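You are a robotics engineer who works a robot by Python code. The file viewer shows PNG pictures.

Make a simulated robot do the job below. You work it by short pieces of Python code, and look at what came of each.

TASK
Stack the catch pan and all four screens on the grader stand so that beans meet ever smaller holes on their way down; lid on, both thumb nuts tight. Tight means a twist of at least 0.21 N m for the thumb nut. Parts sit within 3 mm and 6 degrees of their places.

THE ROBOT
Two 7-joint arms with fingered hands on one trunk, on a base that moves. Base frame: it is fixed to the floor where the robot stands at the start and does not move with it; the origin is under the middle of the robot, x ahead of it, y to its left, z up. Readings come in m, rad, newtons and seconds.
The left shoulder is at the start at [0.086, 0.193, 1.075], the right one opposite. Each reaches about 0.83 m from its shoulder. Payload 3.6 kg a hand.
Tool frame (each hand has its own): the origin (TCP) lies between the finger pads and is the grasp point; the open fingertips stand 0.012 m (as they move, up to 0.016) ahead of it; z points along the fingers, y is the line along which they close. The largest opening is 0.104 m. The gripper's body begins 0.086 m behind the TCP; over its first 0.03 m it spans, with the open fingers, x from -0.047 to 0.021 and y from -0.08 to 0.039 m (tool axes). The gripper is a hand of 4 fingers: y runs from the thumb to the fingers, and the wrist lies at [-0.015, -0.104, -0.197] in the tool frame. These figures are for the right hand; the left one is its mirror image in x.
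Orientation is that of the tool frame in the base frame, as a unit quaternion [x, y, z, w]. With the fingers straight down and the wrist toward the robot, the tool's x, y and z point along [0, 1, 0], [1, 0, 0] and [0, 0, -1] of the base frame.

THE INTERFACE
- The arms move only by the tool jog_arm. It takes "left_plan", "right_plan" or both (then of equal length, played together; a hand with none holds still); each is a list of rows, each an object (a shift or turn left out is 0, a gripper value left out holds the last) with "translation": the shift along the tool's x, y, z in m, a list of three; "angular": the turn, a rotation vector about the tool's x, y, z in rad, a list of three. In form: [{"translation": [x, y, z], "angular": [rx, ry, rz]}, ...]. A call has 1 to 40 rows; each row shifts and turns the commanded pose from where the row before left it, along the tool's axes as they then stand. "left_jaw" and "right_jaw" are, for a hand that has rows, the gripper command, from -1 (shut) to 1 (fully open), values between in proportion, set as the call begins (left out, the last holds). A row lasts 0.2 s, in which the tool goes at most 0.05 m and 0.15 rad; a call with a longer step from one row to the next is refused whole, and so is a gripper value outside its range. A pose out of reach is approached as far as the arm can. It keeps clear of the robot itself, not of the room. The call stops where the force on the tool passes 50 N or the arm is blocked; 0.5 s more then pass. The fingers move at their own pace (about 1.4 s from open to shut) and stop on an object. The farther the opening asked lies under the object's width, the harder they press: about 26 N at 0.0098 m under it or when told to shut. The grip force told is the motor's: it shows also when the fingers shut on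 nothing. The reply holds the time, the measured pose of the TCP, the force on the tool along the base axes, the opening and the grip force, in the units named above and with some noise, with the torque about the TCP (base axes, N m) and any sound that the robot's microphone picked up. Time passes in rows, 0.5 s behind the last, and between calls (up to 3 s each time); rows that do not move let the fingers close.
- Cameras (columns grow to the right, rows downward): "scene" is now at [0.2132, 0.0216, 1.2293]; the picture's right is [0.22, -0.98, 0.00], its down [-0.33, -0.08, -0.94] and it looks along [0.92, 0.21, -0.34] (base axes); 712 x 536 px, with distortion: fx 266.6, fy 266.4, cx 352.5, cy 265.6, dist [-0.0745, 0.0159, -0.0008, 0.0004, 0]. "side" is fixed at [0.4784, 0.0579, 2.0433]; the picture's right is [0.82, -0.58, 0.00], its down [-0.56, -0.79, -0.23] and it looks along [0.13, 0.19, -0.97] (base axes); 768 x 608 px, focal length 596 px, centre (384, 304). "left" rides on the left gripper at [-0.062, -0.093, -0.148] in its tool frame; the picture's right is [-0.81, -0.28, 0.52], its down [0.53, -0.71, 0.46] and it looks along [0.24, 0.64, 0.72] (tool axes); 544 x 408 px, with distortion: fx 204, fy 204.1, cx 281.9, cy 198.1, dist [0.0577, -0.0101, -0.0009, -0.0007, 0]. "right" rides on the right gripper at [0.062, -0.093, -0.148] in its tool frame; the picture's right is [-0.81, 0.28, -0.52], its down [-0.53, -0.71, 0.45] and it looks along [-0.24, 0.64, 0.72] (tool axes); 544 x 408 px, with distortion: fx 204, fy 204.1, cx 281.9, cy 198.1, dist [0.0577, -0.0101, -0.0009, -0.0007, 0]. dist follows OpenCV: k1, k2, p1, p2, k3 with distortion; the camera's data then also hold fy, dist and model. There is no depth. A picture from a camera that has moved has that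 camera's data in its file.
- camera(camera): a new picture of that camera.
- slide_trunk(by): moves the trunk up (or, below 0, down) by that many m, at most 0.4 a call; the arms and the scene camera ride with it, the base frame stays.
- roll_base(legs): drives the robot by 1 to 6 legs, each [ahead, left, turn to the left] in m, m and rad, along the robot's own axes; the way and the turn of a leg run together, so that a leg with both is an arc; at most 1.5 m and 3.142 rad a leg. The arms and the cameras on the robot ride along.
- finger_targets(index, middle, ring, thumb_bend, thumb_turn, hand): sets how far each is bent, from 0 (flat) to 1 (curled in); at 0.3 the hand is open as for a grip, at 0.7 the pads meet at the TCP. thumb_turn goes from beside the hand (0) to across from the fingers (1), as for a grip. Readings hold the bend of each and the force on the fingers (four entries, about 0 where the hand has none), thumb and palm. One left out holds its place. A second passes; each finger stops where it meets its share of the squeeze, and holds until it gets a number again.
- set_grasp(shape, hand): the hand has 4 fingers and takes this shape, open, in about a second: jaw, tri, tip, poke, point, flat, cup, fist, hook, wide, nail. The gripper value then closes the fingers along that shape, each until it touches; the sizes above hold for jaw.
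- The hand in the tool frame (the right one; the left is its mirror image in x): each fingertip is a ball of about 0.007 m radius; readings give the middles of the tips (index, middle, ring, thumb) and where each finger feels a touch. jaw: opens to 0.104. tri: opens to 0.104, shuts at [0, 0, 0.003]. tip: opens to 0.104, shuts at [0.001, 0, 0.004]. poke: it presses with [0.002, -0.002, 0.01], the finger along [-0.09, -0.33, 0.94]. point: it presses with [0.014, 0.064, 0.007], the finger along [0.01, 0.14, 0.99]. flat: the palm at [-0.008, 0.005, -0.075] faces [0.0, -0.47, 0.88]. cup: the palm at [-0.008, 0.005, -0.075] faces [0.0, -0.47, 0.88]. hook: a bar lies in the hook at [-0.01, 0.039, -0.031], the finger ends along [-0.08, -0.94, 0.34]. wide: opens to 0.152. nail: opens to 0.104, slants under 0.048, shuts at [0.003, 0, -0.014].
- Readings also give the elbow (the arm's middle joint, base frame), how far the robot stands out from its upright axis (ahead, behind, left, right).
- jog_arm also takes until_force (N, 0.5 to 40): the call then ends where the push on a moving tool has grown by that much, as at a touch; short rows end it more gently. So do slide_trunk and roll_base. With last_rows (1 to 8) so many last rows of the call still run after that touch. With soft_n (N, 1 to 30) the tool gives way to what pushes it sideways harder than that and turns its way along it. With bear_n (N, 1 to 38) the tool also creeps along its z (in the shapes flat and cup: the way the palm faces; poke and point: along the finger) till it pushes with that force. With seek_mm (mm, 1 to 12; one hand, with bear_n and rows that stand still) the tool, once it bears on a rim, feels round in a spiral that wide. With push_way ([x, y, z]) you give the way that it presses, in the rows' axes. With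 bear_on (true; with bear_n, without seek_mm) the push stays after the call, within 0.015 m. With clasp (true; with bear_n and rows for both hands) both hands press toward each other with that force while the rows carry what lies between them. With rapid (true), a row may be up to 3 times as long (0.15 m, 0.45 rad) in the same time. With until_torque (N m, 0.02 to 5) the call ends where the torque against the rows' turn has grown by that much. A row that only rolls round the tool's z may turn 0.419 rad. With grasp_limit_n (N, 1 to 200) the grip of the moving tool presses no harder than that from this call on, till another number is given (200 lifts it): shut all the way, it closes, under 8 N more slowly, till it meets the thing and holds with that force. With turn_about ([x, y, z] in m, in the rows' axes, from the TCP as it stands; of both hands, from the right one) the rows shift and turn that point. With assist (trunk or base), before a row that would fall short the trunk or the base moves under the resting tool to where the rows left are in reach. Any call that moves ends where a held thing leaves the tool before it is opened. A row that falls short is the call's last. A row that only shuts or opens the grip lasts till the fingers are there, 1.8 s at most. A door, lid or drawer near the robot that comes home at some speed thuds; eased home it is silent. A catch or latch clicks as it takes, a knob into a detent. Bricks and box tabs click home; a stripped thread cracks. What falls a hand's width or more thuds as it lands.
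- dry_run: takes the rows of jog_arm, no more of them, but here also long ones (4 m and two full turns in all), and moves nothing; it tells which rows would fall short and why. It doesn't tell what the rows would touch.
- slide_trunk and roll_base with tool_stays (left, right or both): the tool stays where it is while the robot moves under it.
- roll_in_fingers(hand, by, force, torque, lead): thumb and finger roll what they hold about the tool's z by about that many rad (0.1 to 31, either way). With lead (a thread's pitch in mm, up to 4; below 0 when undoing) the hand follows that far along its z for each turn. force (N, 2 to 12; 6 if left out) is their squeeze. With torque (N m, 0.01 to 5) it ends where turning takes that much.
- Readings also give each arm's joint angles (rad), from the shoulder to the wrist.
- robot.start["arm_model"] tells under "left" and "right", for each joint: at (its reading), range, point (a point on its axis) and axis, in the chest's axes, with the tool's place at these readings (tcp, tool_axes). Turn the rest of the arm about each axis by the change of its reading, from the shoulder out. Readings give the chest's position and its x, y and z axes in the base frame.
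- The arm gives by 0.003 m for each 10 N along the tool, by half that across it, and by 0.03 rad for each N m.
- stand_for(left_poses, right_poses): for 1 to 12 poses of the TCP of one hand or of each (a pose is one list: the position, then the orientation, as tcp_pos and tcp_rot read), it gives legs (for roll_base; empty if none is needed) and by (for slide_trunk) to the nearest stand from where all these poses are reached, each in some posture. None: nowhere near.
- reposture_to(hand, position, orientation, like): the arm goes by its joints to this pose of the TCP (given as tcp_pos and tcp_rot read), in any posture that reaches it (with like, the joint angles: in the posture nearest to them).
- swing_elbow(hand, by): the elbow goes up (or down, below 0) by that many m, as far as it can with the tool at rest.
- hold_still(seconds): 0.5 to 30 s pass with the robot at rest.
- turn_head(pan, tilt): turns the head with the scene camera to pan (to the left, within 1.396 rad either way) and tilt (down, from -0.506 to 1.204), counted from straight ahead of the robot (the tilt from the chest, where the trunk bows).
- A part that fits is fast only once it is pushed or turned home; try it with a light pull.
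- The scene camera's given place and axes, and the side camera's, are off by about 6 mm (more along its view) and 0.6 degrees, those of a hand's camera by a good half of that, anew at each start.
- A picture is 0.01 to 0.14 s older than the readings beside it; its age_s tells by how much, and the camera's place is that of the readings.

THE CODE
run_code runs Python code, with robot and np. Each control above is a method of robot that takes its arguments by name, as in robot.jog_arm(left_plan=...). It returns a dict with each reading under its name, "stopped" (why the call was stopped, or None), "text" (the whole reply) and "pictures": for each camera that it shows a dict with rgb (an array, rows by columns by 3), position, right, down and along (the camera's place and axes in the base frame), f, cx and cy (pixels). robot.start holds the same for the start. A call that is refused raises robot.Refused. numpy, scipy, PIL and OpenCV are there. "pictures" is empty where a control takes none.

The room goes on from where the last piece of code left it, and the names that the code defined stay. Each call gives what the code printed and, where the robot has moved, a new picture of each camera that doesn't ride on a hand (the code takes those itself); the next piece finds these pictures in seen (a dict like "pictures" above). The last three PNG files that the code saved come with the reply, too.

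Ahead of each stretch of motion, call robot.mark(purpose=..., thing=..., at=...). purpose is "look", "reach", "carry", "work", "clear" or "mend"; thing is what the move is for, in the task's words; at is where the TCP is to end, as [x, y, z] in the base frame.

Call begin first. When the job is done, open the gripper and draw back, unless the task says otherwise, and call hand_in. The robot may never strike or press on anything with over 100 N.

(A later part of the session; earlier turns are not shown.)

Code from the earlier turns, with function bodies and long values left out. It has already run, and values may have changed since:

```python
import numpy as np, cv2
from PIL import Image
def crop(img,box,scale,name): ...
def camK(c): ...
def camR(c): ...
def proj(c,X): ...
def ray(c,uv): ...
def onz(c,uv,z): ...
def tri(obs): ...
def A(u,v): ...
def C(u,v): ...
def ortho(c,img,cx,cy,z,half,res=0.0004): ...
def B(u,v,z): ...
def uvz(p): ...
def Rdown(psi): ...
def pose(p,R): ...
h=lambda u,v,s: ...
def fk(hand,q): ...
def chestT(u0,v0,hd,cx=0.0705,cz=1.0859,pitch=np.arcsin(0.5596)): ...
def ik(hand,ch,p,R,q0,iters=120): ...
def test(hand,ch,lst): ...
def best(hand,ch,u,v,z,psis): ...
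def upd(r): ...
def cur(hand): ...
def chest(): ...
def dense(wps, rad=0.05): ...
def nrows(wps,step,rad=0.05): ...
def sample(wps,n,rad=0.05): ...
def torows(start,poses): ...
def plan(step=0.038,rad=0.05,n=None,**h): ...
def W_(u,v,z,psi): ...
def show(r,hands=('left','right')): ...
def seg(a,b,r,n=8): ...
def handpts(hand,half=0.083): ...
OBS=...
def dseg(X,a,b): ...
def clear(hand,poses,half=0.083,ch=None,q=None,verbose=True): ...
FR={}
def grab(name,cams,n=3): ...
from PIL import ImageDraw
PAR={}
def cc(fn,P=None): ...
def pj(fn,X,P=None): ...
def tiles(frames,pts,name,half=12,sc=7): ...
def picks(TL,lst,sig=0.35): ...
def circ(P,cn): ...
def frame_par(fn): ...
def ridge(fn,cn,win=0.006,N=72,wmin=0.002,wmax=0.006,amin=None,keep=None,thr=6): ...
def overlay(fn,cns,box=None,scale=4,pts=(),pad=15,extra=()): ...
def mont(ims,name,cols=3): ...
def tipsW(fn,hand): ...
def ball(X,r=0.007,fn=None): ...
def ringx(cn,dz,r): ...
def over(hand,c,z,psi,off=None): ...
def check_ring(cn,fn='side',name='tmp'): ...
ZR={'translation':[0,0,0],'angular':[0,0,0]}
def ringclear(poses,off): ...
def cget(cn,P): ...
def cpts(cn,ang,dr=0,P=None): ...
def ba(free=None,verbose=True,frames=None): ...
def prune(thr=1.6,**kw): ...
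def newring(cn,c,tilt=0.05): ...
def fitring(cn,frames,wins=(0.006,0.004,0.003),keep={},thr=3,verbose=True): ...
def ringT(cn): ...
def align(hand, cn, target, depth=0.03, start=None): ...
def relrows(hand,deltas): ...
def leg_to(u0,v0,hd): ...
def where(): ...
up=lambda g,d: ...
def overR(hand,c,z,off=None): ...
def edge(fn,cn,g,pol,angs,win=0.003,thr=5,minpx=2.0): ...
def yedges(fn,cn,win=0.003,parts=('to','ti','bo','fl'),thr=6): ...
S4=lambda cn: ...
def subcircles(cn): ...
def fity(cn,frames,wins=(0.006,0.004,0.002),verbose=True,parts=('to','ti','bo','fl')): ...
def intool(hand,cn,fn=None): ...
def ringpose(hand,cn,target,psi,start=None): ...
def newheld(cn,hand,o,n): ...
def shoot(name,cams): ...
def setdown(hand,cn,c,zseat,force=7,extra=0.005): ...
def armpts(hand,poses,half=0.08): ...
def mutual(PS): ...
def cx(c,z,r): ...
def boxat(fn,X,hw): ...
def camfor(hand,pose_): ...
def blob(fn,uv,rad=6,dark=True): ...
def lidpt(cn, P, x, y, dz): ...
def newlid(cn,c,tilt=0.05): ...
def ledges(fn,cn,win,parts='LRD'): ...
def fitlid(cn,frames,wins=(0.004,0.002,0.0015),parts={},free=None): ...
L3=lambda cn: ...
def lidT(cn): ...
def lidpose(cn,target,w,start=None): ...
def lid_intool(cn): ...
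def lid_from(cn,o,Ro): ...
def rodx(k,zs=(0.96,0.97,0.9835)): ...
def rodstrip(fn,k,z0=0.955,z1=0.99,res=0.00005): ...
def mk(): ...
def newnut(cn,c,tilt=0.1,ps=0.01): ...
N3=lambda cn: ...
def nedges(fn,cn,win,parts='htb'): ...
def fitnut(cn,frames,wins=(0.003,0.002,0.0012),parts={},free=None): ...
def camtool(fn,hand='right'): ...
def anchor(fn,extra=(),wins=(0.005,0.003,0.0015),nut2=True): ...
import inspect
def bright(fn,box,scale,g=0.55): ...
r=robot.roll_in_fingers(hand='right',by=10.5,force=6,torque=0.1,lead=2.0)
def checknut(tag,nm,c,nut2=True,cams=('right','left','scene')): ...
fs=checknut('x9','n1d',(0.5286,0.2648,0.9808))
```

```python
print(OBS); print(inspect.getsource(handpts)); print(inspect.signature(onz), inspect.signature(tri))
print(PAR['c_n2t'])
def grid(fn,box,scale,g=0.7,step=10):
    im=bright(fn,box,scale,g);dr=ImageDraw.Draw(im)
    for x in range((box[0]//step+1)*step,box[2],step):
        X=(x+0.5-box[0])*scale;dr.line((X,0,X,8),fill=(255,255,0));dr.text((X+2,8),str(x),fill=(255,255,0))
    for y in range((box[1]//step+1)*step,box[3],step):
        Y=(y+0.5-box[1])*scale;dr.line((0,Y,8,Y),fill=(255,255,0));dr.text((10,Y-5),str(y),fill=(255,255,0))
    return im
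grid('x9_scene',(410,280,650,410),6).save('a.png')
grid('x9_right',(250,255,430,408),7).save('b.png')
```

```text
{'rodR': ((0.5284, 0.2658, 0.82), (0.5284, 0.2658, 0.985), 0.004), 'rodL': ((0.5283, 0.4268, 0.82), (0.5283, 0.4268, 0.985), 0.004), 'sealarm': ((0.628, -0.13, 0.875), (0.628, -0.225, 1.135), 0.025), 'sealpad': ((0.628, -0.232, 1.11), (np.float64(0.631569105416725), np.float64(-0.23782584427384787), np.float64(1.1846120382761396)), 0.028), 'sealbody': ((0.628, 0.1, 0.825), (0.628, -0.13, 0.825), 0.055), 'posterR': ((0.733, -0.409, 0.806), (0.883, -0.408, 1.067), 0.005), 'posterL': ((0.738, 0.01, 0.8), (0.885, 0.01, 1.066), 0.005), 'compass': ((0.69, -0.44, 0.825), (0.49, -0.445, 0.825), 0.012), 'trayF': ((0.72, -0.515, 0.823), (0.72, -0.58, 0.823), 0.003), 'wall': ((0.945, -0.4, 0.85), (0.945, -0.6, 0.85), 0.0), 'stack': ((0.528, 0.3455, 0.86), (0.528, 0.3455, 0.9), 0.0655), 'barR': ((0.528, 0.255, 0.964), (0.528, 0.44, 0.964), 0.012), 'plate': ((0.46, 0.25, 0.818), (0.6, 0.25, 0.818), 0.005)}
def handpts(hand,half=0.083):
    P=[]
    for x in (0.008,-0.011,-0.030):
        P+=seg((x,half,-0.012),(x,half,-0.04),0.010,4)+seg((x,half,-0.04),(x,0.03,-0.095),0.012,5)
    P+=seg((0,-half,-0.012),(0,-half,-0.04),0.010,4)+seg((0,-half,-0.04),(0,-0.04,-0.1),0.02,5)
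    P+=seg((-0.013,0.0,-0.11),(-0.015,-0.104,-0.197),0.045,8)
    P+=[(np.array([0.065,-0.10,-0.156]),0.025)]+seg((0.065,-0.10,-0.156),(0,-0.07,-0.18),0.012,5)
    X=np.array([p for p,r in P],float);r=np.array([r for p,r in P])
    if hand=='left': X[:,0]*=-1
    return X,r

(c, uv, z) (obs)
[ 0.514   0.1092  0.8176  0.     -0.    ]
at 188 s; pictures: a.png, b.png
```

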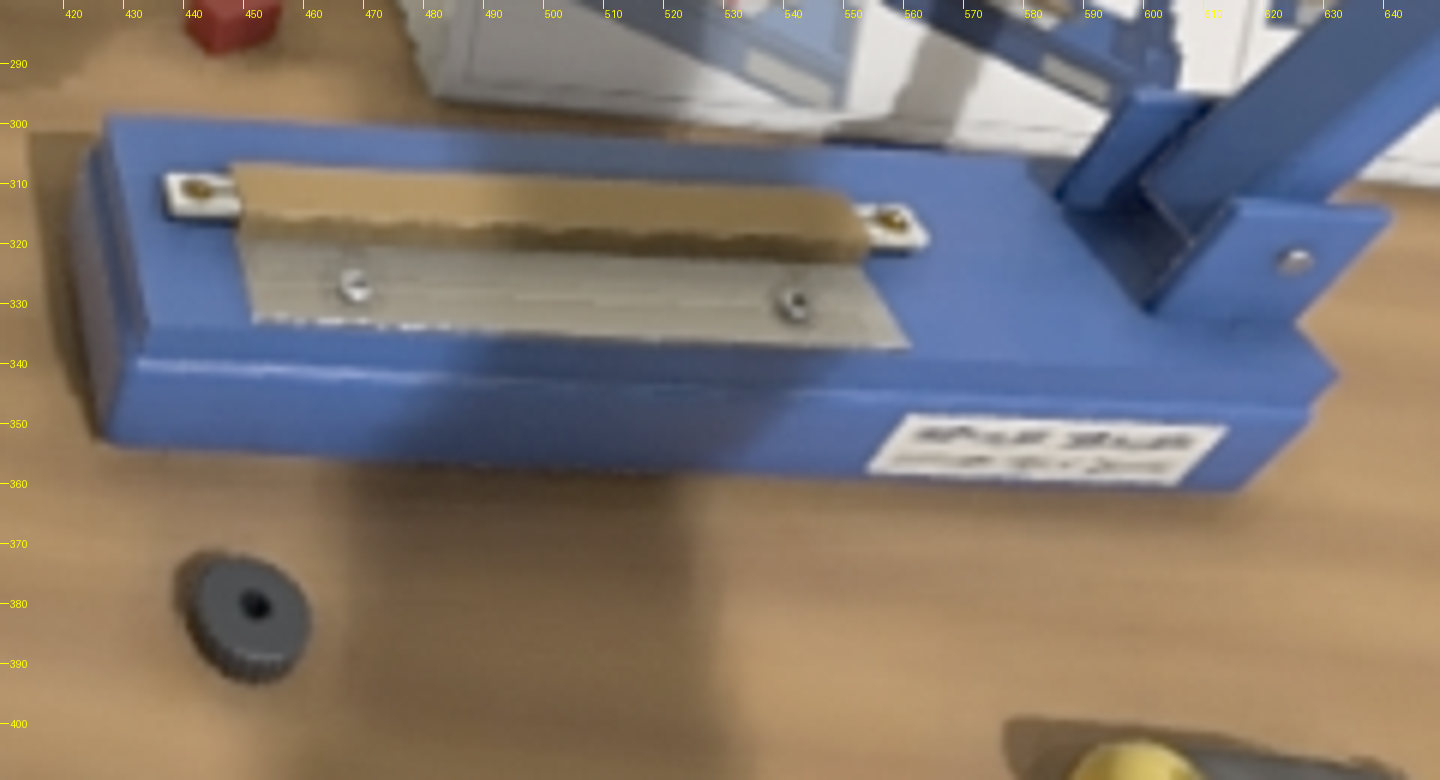

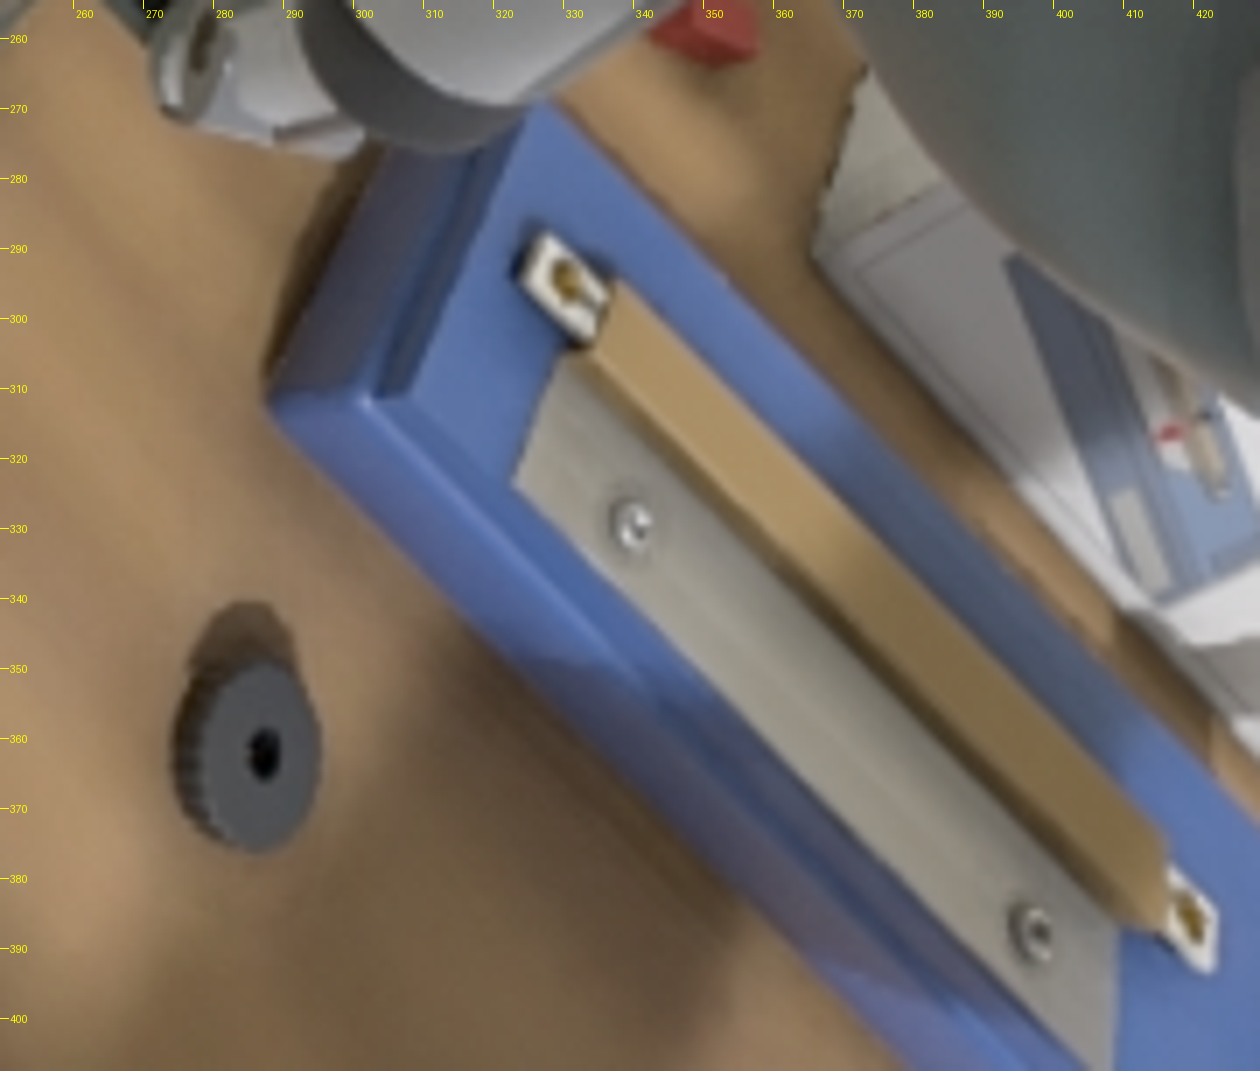

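```python
S_,R_=cc('x9_scene'),cc('x9_right')
for nm,a,b in (('bottom corner',(427,353),(288,312)),('shoulder',(432.5,340),(301.5,311.5)),('top corner',(434.3,333),(308,311)),('plate corner',(451.5,332.5),(322.5,323.5))):
    try: print(nm,tri([(S_,a),(R_,b)]))
    except Exception as e: print(e)
print(onz(S_,(427,353),0.805),onz(S_,(520,358),0.805))
n2=(0.514,0.1092)
for psi in (-30,-20,-10,0,10,20,30,40):
    g=over('right',n2,0.8175,psi,(0.0005,0.0005))
    wps=[up(cur('right'),0.022),over('right',(0.514,0.17),1.0,20+(psi-20)*0.5,(0,0)),up(g,0.09),g]
    pl,PS=plan(step=0.03,right=wps)
    print(psi,len(PS['right']),end=' ');clear('right',PS['right'],half=0.033)
    print('    ',robot.dry_run(**pl)['text'][:300])
```

```text
bottom corner (array([0.4549, 0.3641, 0.8105]), [array([ 0.2, -0.2]), array([-0.3,  0. ])])
shoulder (array([0.4565, 0.362 , 0.8451]), [array([ 0., -0.]), array([-0.,  0.])])
top corner (array([0.4547, 0.3624, 0.8639]), [array([-0.1,  0.1]), array([ 0.2, -0. ])])
plate corner (array([0.4685, 0.3393, 0.866 ]), [array([-0.1,  0.1]), array([ 0.1, -0. ])])
[[0.4586 0.3647 0.805 ]] [[0.5336 0.2228 0.805 ]]
-30 16 right margin (np.float64(0.16), 12, np.int64(4)) q [ 2.33  0.56 -1.98  2.33 -2.17  1.68 -0.81] elbow [ 0.44 -0.12  1.11] {('rodR', 'hand'): (0.023, 0, 0), ('stack', 'hand'): (0.05, 0, 0), ('barR', 'hand'): (0.027, 0, 0), ('sealbody', 'hand'): (0.017, 15, 0)}
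     every row is in reach
right fingertips at the last pose, as now bent (base frame): [[0.446, 0.319, 0.813], [0.417, 0.306, 0.868], [0.413, 0.289, 0.877], [0.4, 0.307, 0.813]]
-20 15 right margin (np.float64(0.11), 10, np.int64(4)) q [ 2.26  0.65 -1.92  2.38 -2.29  1.65 -1.01] elbow [ 0.42 -0.15  1.09] {('rodR', 'hand'): (0.023, 0, 0), ('stack', 'hand'): (0.05, 0, 0), ('barR', 'hand'): (0.027, 0, 0), ('sealbody', 'hand'): (0.016, 14, 0)}
     every row is in reach
right fingertips at the last pose, as now bent (base frame): [[0.445, 0.323, 0.813], [0.418, 0.305, 0.868], [0.417, 0.288, 0.877], [0.401, 0.303, 0.813]]
-10 14 right margin (np.float64(0.08), 10, np.int64(4)) q [ 2.17  0.75 -1.84  2.41 -2.38  1.59 -1.24] elbow [ 0.41 -0.17  1.07] {('rodR', 'hand'): (0.023, 0, 0), ('stack', 'hand'): (0.05, 0, 0), ('barR', 'hand'): (0.027, 0, 0), ('sealbody', 'hand'): (0.017, 13, 0)}
     every row is in reach
right fingertips at the last pose, as now bent (base frame): [[0.443, 0.327, 0.813], [0.42, 0.305, 0.868], [0.422, 0.288, 0.877], [0.403, 0.299, 0.813]]
0 13 right margin (np.float64(0.06), 9, np.int64(4)) q [ 2.07  0.84 -1.74  2.43 -2.44  1.5  -1.48] elbow [ 0.39 -0.19  1.05] {('rodR', 'hand'): (0.023, 0, 0), ('stack', 'hand'): (0.05, 0, 0), ('barR', 'hand'): (0.027, 0, 0), ('sealbody', 'hand'): (0.017, 12, 9)}
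     every row is in reach
right fingertips at the last pose, as now bent (base frame): [[0.44, 0.331, 0.813], [0.421, 0.304, 0.867], [0.427, 0.288, 0.876], [0.406, 0.297, 0.812]]
10 13 right margin (np.float64(0.06), 8, np.int64(4)) q [ 1.99  0.92 -1.65  2.43 -2.44  1.39 -1.72] elbow [ 0.37 -0.21  1.04] {('rodR', 'hand'): (0.023, 0, 0), ('stack', 'hand'): (0.05, 0, 0), ('barR', 'hand'): (0.027, 0, 0), ('sealbody', 'hand'): (0.012, 12, 18)}
     every row is in reach
right fingertips at the last pose, as now bent (base frame): [[0.437, 0.334, 0.812], [0.423, 0.304, 0.867], [0.431, 0.289, 0.876], [0.41, 0.294, 0.812]]
20 13 right margin (np.float64(0.08), 9, np.int64(4)) q [ 1.93  0.98 -1.57  2.41 -2.4   1.26 -1.95] elbow [ 0.35 -0.22  1.03] {('rodR', 'hand'): (0.023, 0, 0), ('stack', 'hand'): (0.049, 0, 0), ('barR', 'hand'): (0.027, 0, 0), ('sealbody', 'hand'): (0.008, 12, 18)}
     every row is in reach
right fingertips at the last pose, as now bent (base frame): [[0.434, 0.336, 0.813], [0.425, 0.305, 0.867], [0.435, 0.291, 0.876], [0.413, 0.292, 0.812]]
30 13 right margin (np.float64(0.11), 9, np.int64(4)) q [ 1.91  1.03 -1.54  2.38 -2.31  1.12 -2.18] elbow [ 0.34 -0.23  1.03] {('rodR', 'hand'): (0.023, 0, 0), ('stack', 'hand'): (0.05, 0, 0), ('barR', 'hand'): (0.027, 0, 0), ('sealbody', 'hand'): (0.006, 12, 18)}
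     every row is in reach
right fingertips at the last pose, as now bent (base frame): [[0.429, 0.338, 0.812], [0.426, 0.305, 0.867], [0.439, 0.294, 0.876], [0.417, 0.291, 0.812]]
40 13 right margin (np.float64(0.15), 8, np.int64(4)) q [ 1.93  1.06 -1.55  2.34 -2.19  0.99 -2.43] elbow [ 0.33 -0.24  1.04] {('rodR', 'hand'): (0.023, 0, 0), ('stack', 'hand'): (0.05, 0, 0), ('barR', 'hand'): (0.027, 0, 0), ('sealbody', 'hand'): (0.005, 12, 18)}
     every row is in reach
right fingertips at the last pose, as now bent (base frame): [[0.425, 0.339, 0.812], [0.428, 0.306, 0.867], [0.442, 0.297, 0.876], [0.421, 0.291, 0.812]]
at 188 s; pictures: scene, side
```

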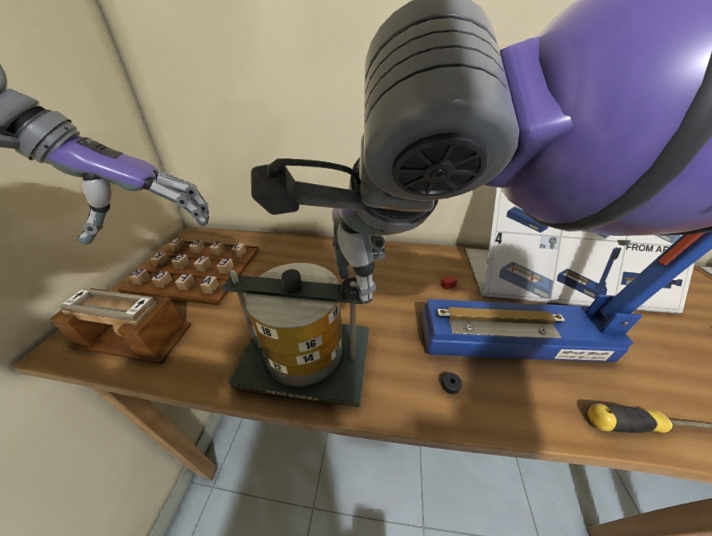

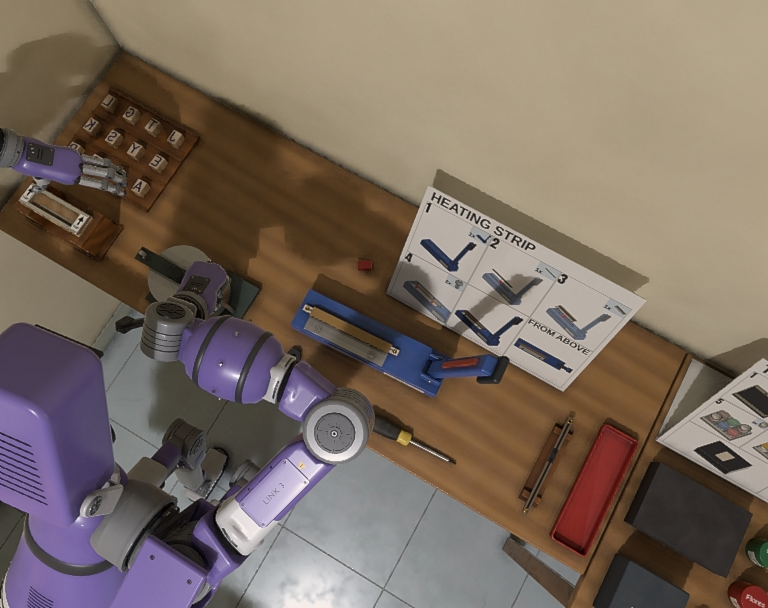

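```python
print([k for k in FR if k[0] in 'wx'])
ims=[]
for k in FR:
    if k in('x1_right','x2_right','x1_scene','x2_scene','x3_left','x3_scene','x1_side','x2_side','x1_left','x2_left'):
        im=Image.fromarray(FR[k]['rgb']);ImageDraw.Draw(im).text((3,3),k,fill=(255,255,0));ims.append(im)
mont(ims,'a.png',3)
```

```text
['w0_right', 'w0_left', 'w0_scene', 'w0_side', 'w1_right', 'w1_left', 'w1_scene', 'w1_side', 'w2_right', 'w2_left', 'w2_scene', 'w3_right', 'w3_left', 'w3_scene', 'w4_right', 'w4_left', 'w4_scene', 'x0_right', 'x0_left', 'x0_scene', 'x0_side', 'x1_right', 'x1_scene', 'x2_right', 'x3_right', 'x3_left', 'x3_scene', 'x4_right', 'x4_left', 'x4_scene', 'x5_right', 'x5_left', 'x5_scene', 'x5_side', 'x6_right', 'x6_left', 'x6_scene', 'x7_right', 'x7_left', 'x7_scene', 'x8_right', 'x8_left', 'x8_scene', 'x9_right', 'x9_left', 'x9_scene']
at 188 s; pictures: none, as the robot has not moved
```

```python
ims=[]
for k in ('x0_right','x0_scene','x1_right','x1_scene','x3_left','x3_scene'):
    im=Image.fromarray(FR[k]['rgb']);ImageDraw.Draw(im).text((3,3),k,fill=(255,255,0));ims.append(im)
mont(ims,'b.png',2)
```

```text
at 188 s; pictures: b.png
```

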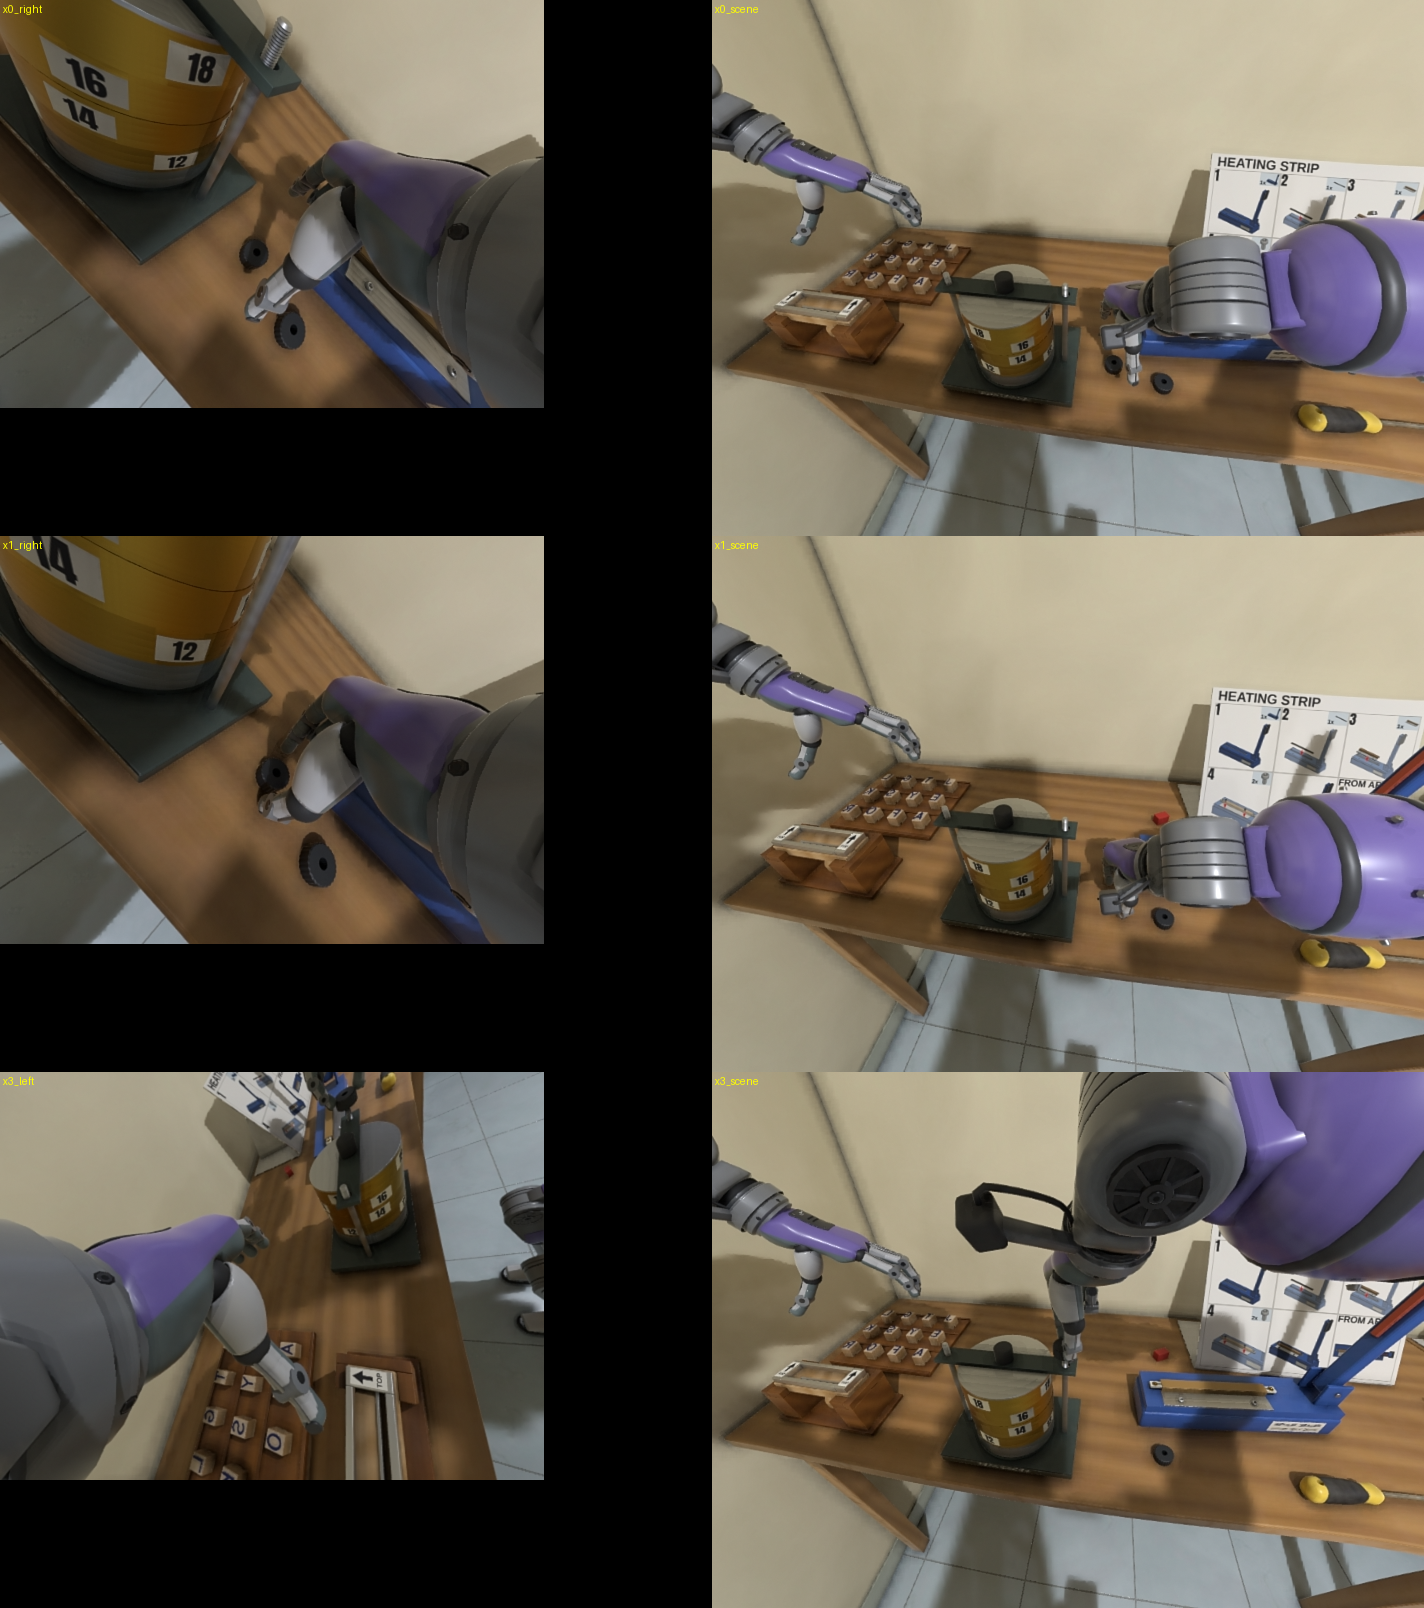

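```python
# tool pose of x1_right from the camera's pose and the current camera-to-tool transform
c9=cc('x9_right');p,R=cur('right')
Rc9=np.c_[c9['right'],c9['down'],c9['along']];Rct=R.T@Rc9;pct=R.T@(np.array(c9['position'])-p)
c1=cc('x1_right');Rc1=np.c_[c1['right'],c1['down'],c1['along']];R1=Rc1@Rct.T;p1=np.array(c1['position'])-R1@pct
print(uvz(p1))
ex=[]
for y in (0.03,0.04,0.05,0.06):
    ex.append(np.array([uvz(p1+R1@np.array([0.008,y,z])) for z in np.arange(-0.09,0.011,0.005)]))
ex.append(np.array([uvz(p1+R1@np.array([0.008,y,-0.046])) for y in np.arange(0.02,0.07,0.001)]))
overlay('x1_right',[],box=(240,125,380,265),scale=7,extra=ex).save('a.png')
for psi in (-30,-40,-50):
    g=over('right',n2,0.8175,psi,(0.0005,0.0005))
    wps=[up(cur('right'),0.022),over('right',(0.514,0.15),1.0,20+(psi-20)*0.5,(0,0)),up(g,0.09),g]
    pl,PS=plan(step=0.03,right=wps)
    print(psi,len(PS['right']),end=' ');clear('right',PS['right'],half=0.033)
```

```text
[0.541  0.1835 0.8183]
-30 17 right margin (np.float64(0.16), 13, np.int64(4)) q [ 2.33  0.56 -1.98  2.33 -2.17  1.68 -0.81] elbow [ 0.44 -0.12  1.11] {('rodR', 'hand'): (0.023, 0, 0), ('stack', 'hand'): (0.05, 0, 0), ('barR', 'hand'): (0.027, 0, 0), ('sealbody', 'hand'): (0.017, 16, 0)}
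-40 18 right margin (np.float64(0.2), 10, np.int64(4)) q [ 2.37  0.48 -2.02  2.27 -2.05  1.7  -0.63] elbow [ 0.45 -0.1   1.13] {('rodR', 'hand'): (0.023, 0, 0), ('stack', 'hand'): (0.05, 0, 0), ('barR', 'hand'): (0.023, 17, 44), ('sealbody', 'hand'): (0.019, 17, 0)}
-50 19 right margin (np.float64(0.21), 13, np.int64(6)) q [ 2.41  0.42 -2.05  2.21 -1.92  1.71 -0.48] elbow [ 0.45 -0.08  1.14] {('rodR', 'hand'): (0.019, 17, 44), ('stack', 'hand'): (0.05, 0, 0), ('barR', 'hand'): (0.004, 18, 44), ('sealbody', 'hand'): (0.022, 18, 0)}
at 188 s; pictures: a.png
```

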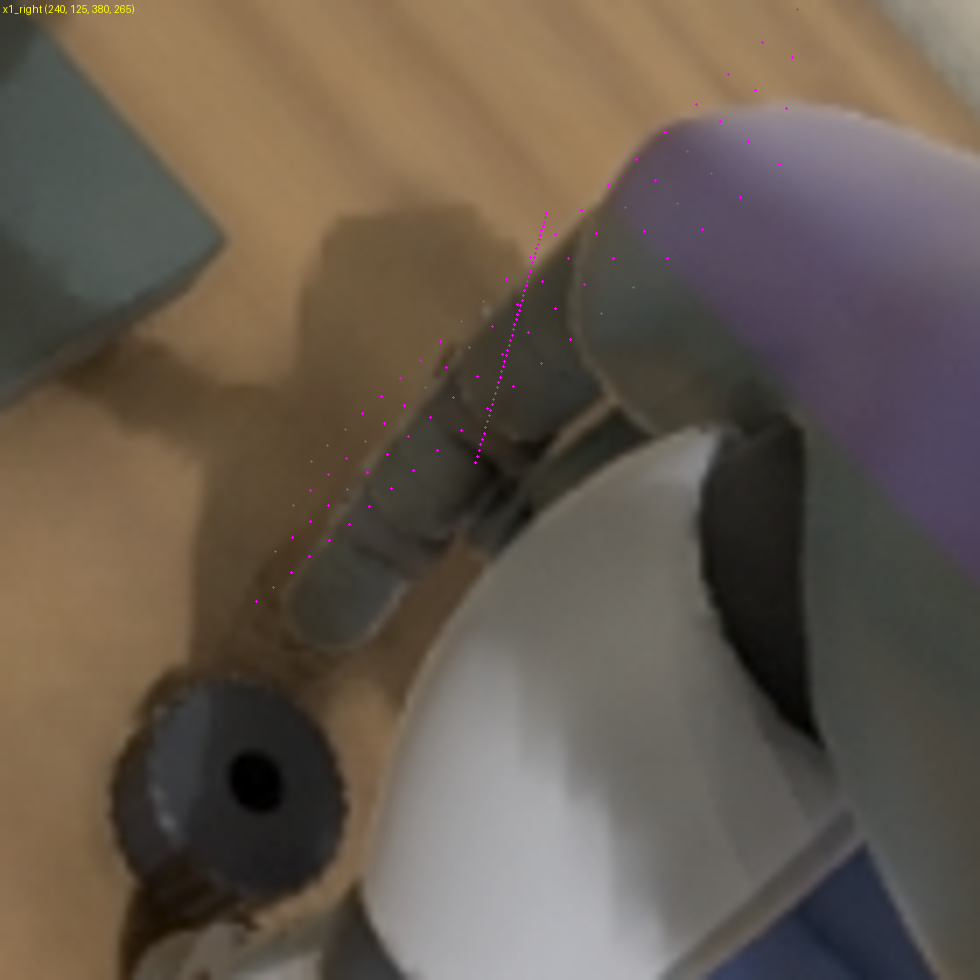

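```python
psi=-38
g2=over('right',n2,0.8175,psi,(0.0005,0.001))
robot.mark(purpose='reach',thing='second thumb nut',at=[float(x) for x in g2[0]])
wps=[up(cur('right'),0.022),over('right',(0.516,0.215),1.012,5,(0,0)),over('right',(0.512,0.135),0.975,-22,(0,0)),over('right',(0.512,0.1092),0.915,psi,(0.0005,0.001)),up(g2,0.05)]
pl,PS=plan(step=0.03,rad=0.1,right=wps)
clear('right',PS['right'],half=0.033);print(len(PS['right']),robot.dry_run(**pl)['text'][:100])
for p_,R_ in PS['right']:
    y=uvz(R_[:,1]);print(uvz(p_),round(np.degrees(np.arctan2(y[1],y[0]))))
```

```text
right margin (np.float64(0.2), 14, np.int64(4)) q [ 2.47  0.53 -1.93  2.31 -1.93  1.73 -0.72] elbow [ 0.43 -0.11  1.15] {('rodR', 'hand'): (0.023, 0, 0), ('stack', 'hand'): (0.05, 0, 0), ('barR', 'hand'): (0.027, 0, 0), ('sealbody', 'hand'): (0.035, 15, 0)}
16 every row is in reach
right fingertips at the last pose, as now bent (base frame): [[0.446, 0.316, 0
[0.5272 0.2634 0.9926] 20
[0.5257 0.2571 1.0057] 18
[0.5219 0.2408 1.0081] 13
[0.5186 0.2245 1.0093] 8
[0.5162 0.2086 1.0072] 3
[0.5149 0.1932 1.0019] -2
[0.5142 0.1782 0.995 ] -7
[0.5134 0.1632 0.988 ] -12
[0.5127 0.1488 0.9799] -18
[0.5121 0.1365 0.9685] -23
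[0.5116 0.1265 0.9539] -27
[0.5113 0.1187 0.9367] -32
[0.5111 0.1118 0.9171] -37
[0.5118 0.1094 0.893 ] -38
[0.5125 0.1094 0.876 ] -38
[0.5129 0.1094 0.8675] -38
at 188 s; pictures: scene, side
```

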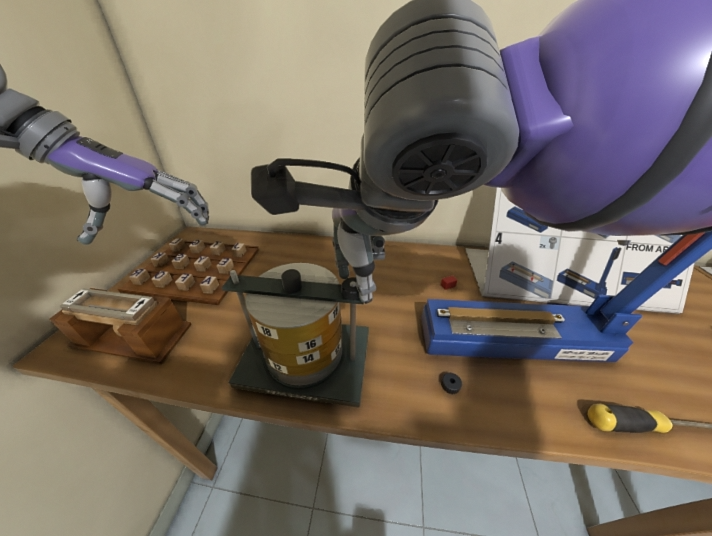

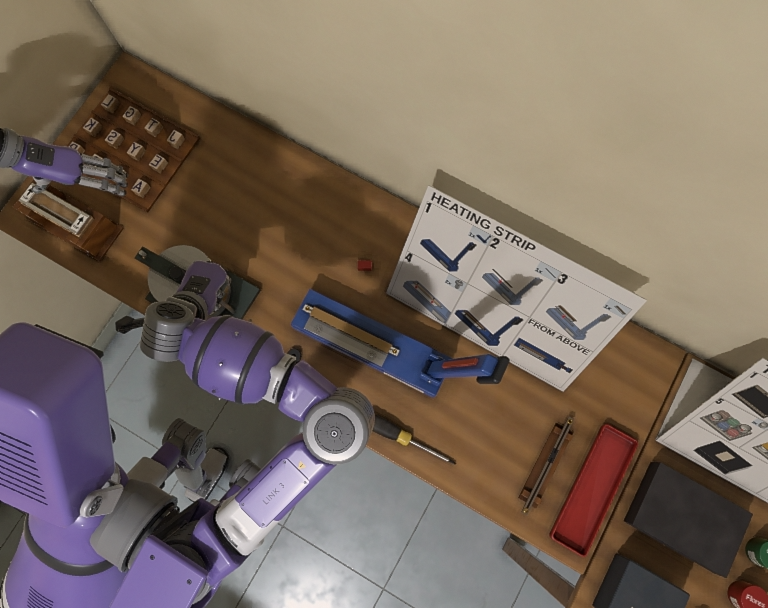

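```python
r=robot.jog_arm(right_jaw=-0.17,**pl);show(r,['right']);print(r['right_fingertips'])
fs=shoot('y0',['right','scene'])
newnut('n2a',[0.514,0.1092,0.8176,0,0],0.003)
fitnut('n2a',['y0_right'],wins=(0.004,0.002,0.0012))
im=Image.fromarray(FR['y0_right']['rgb']).resize((1088,816));im.save('a.png')
overlay('y0_right',N3('n2a'),scale=520,pad=25).save('b.png')
```

```text
t 192.0 stopped: None
right uvz [0.513  0.1104 0.866 ] psi -38.2 zax [ 0.  0. -1.] F [0.4 0.1 0.2] M [0.05 0.03 0.  ] w 0.043 g 0.1
   q [2.464, 0.517, -1.939, 2.3, -1.941, 1.724, -0.712] elbow [ 0.434  -0.1116  1.1555] ff [0.0, 0.0, 0.0, 0.0, 0.1, 0.1]
["right joints allow a turn about the tool's z of: [4.363, -1.745]"]
[[0.0003, 0.0289, 0.004], [-0.0091, -0.0036, -0.0466], [-0.0252, -0.007, -0.0547], [0.0004, -0.0287, 0.003]]
n2a [ 0.5144  0.1092  0.8156 -0.      0.0001] bottom [0.5144 0.1092 0.8022] {'y0_right:h': (0.2, 24), 'y0_right:t': (0.4, 17), 'y0_right:b': (0.5, 17)}
at 192 s; pictures: scene, side, a.png, b.png
```

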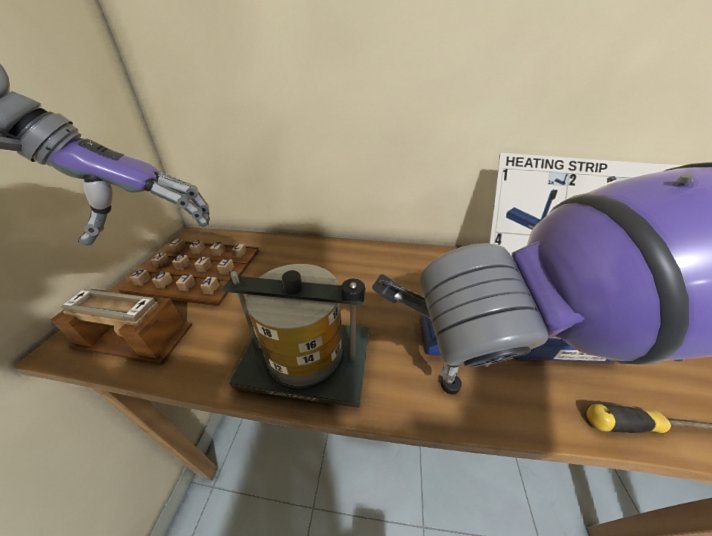

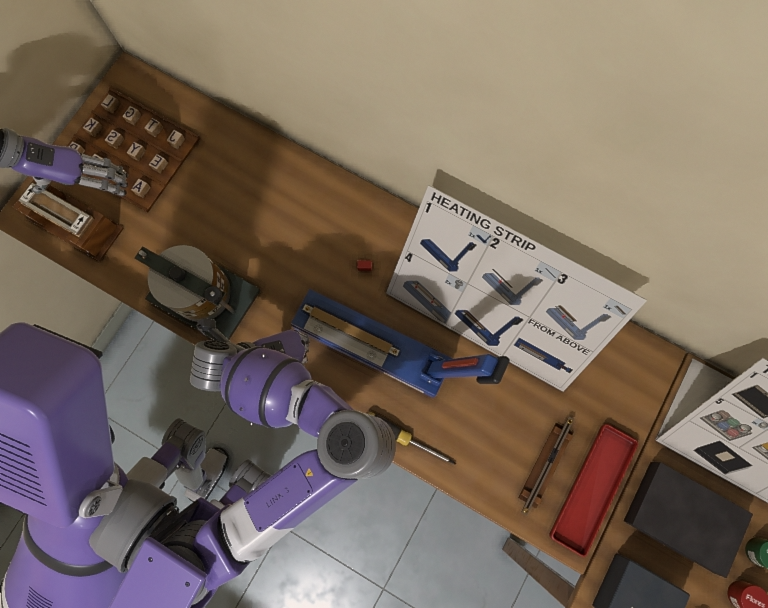

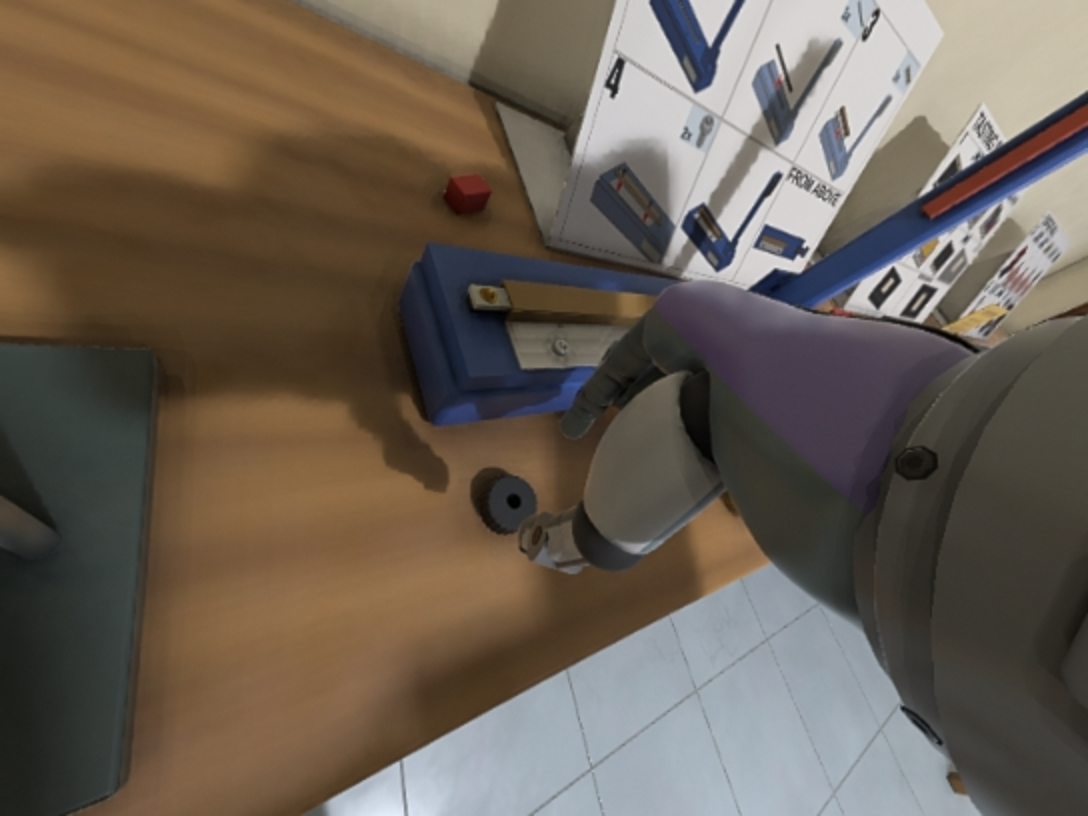

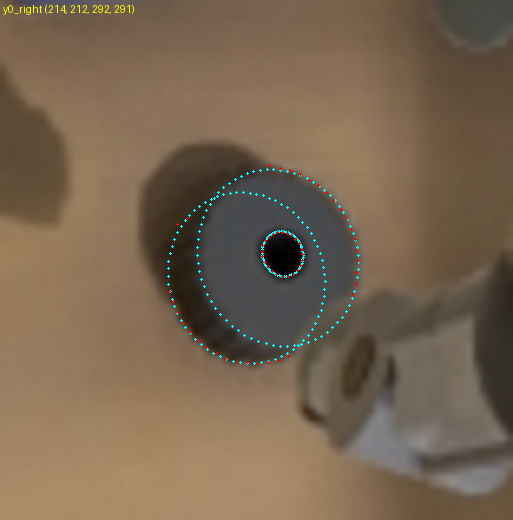

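```python
g2=overR('right',(0.514,0.1096),0.8182,(0.0005,0.0007))
pl,PS=plan(step=0.012,right=[g2])
r=robot.jog_arm(until_force=5,**pl);show(r,['right']);print(r['right_fingertips'])
fs=shoot('y1',['right'])
newnut('n2b',[0.514,0.1092,0.8176,0,0],0.003)
fitnut('n2b',['y1_right'],wins=(0.004,0.002,0.0012))
p,R=cur('right');print('in tool',R.T@(B(*PAR['c_n2b'][:3])-p))
im=Image.fromarray(FR['y1_right']['rgb']).resize((1088,816));im.save('a.png')
overlay('y1_right',N3('n2b'),scale=520,pad=25).save('b.png')
```

```text
t 194.4 stopped: None
right uvz [0.514  0.1087 0.8183] psi -38.2 zax [ 0.  0. -1.] F [ 0.1 -0.5  0.1] M [ 0.03 -0.01  0.03] w 0.043 g 0.0
   q [2.384, 0.487, -2.03, 2.283, -2.058, 1.684, -0.653] elbow [ 0.4445 -0.1031  1.1285] ff [0.0, 0.1, 0.0, 0.0, 0.0, 0.1]
["right joints allow a turn about the tool's z of: [4.363, -1.571]"]
[[0.0003, 0.0289, 0.004], [-0.0091, -0.0036, -0.0466], [-0.0252, -0.007, -0.0547], [0.0004, -0.0287, 0.003]]
n2b [ 0.5128  0.1079  0.816  -0.0002 -0.0001] bottom [0.5128 0.1079 0.8025] {'y1_right:h': (0.2, 24), 'y1_right:t': (0.4, 21), 'y1_right:b': (0.6, 22)}
in tool [-0.0013 -0.0004  0.0023]
at 194 s; pictures: scene, side, a.png, b.png
```

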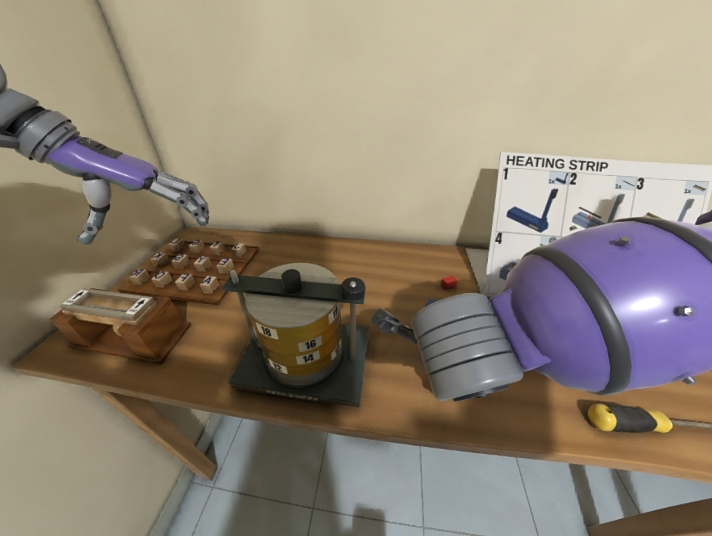

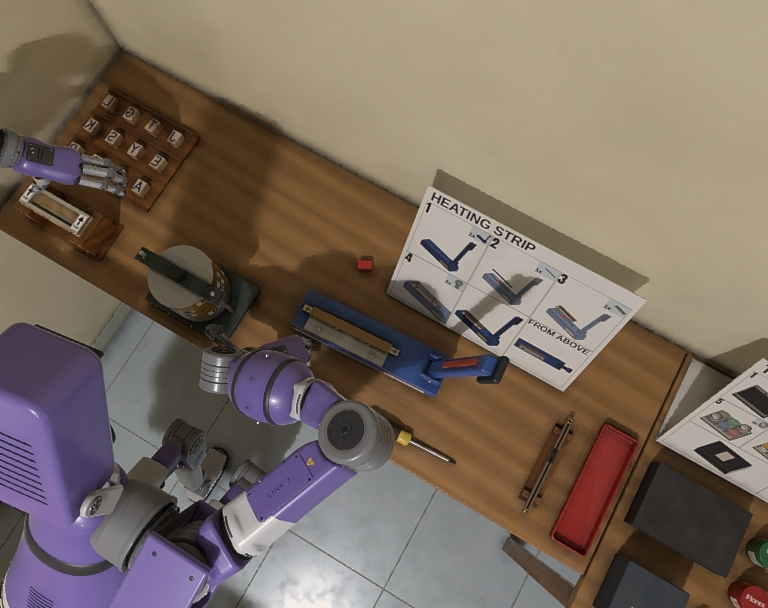

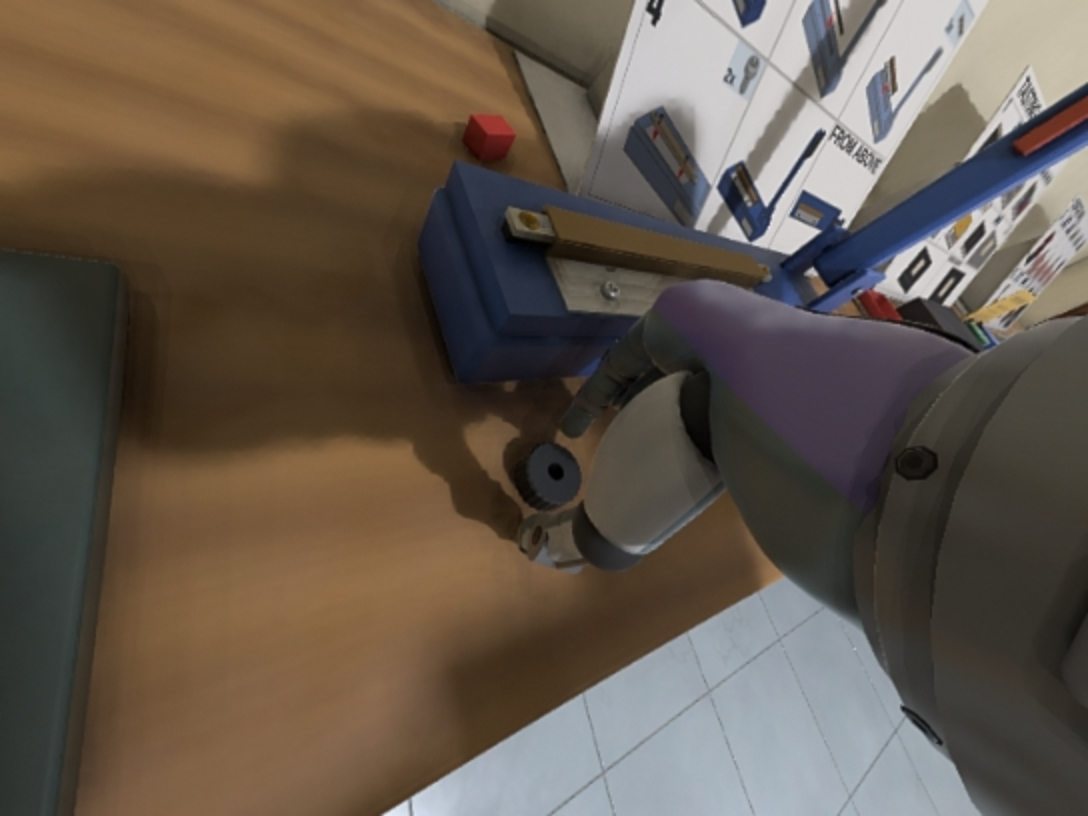

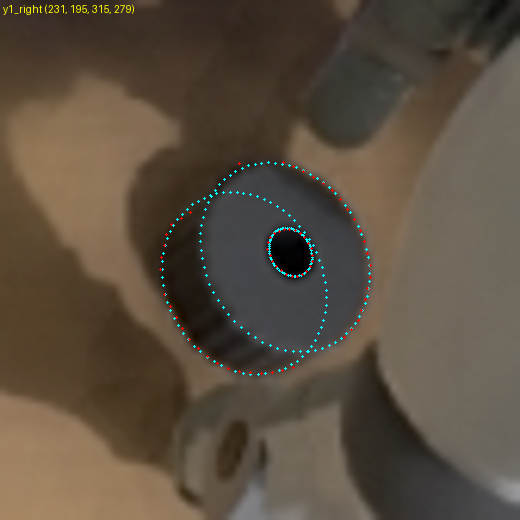

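```python
r=robot.jog_arm(right_plan=[{'translation':[-0.001,0,0.0007],'angular':[0,0,0]}]+[ZR]*3,right_jaw=-1,grasp_limit_n=9)
show(r,['right']);print(r['right_fingertips'],r.get('right_touch'))
fs=shoot('y2',['right'])
newnut('n2c',[0.513,0.108,0.8165,0,0],0.05)
fitnut('n2c',['y2_right'],wins=(0.003,0.002,0.0012))
p,R=cur('right');print('in tool',R.T@(B(*PAR['c_n2c'][:3])-p))
mont([bright('x2_right',(235,195,320,280),6),bright('y2_right',(235,195,320,280),6),overlay('y2_right',N3('n2c'),box=(235,195,320,280),scale=6)],'b.png')
```

```text
t 195.6 stopped: None
right uvz [0.5128 0.109  0.8179] psi -38.2 zax [ 0.  0. -1.] F [-0.5  0.3  0.2] M [ 0.01 -0.   -0.03] w 0.0251 g 9.1
   q [2.382, 0.487, -2.032, 2.283, -2.061, 1.684, -0.651] elbow [ 0.4454 -0.1023  1.1264] ff [3.4, 0.0, 0.0, 0.0, 3.3, 0.0]
["right joints allow a turn about the tool's z of: [4.363, -1.571]"]
[[-0.0006, 0.0183, 0.004], [-0.0087, -0.0039, -0.0485], [-0.0252, -0.007, -0.0547], [0.0002, -0.0211, 0.0026]] [[0.0001, 0.0138, 0.0042], None, None, [0.0001, -0.0144, 0.0037]]
n2c [ 0.5119  0.1109  0.8183  0.0194 -0.0001] bottom [0.5122 0.1109 0.8049] {'y2_right:h': (0.2, 24), 'y2_right:t': (0.8, 13), 'y2_right:b': (0.5, 19)}
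in tool [ 0.0009 -0.0018 -0.0004]
at 196 s; pictures: scene, side, b.png
```

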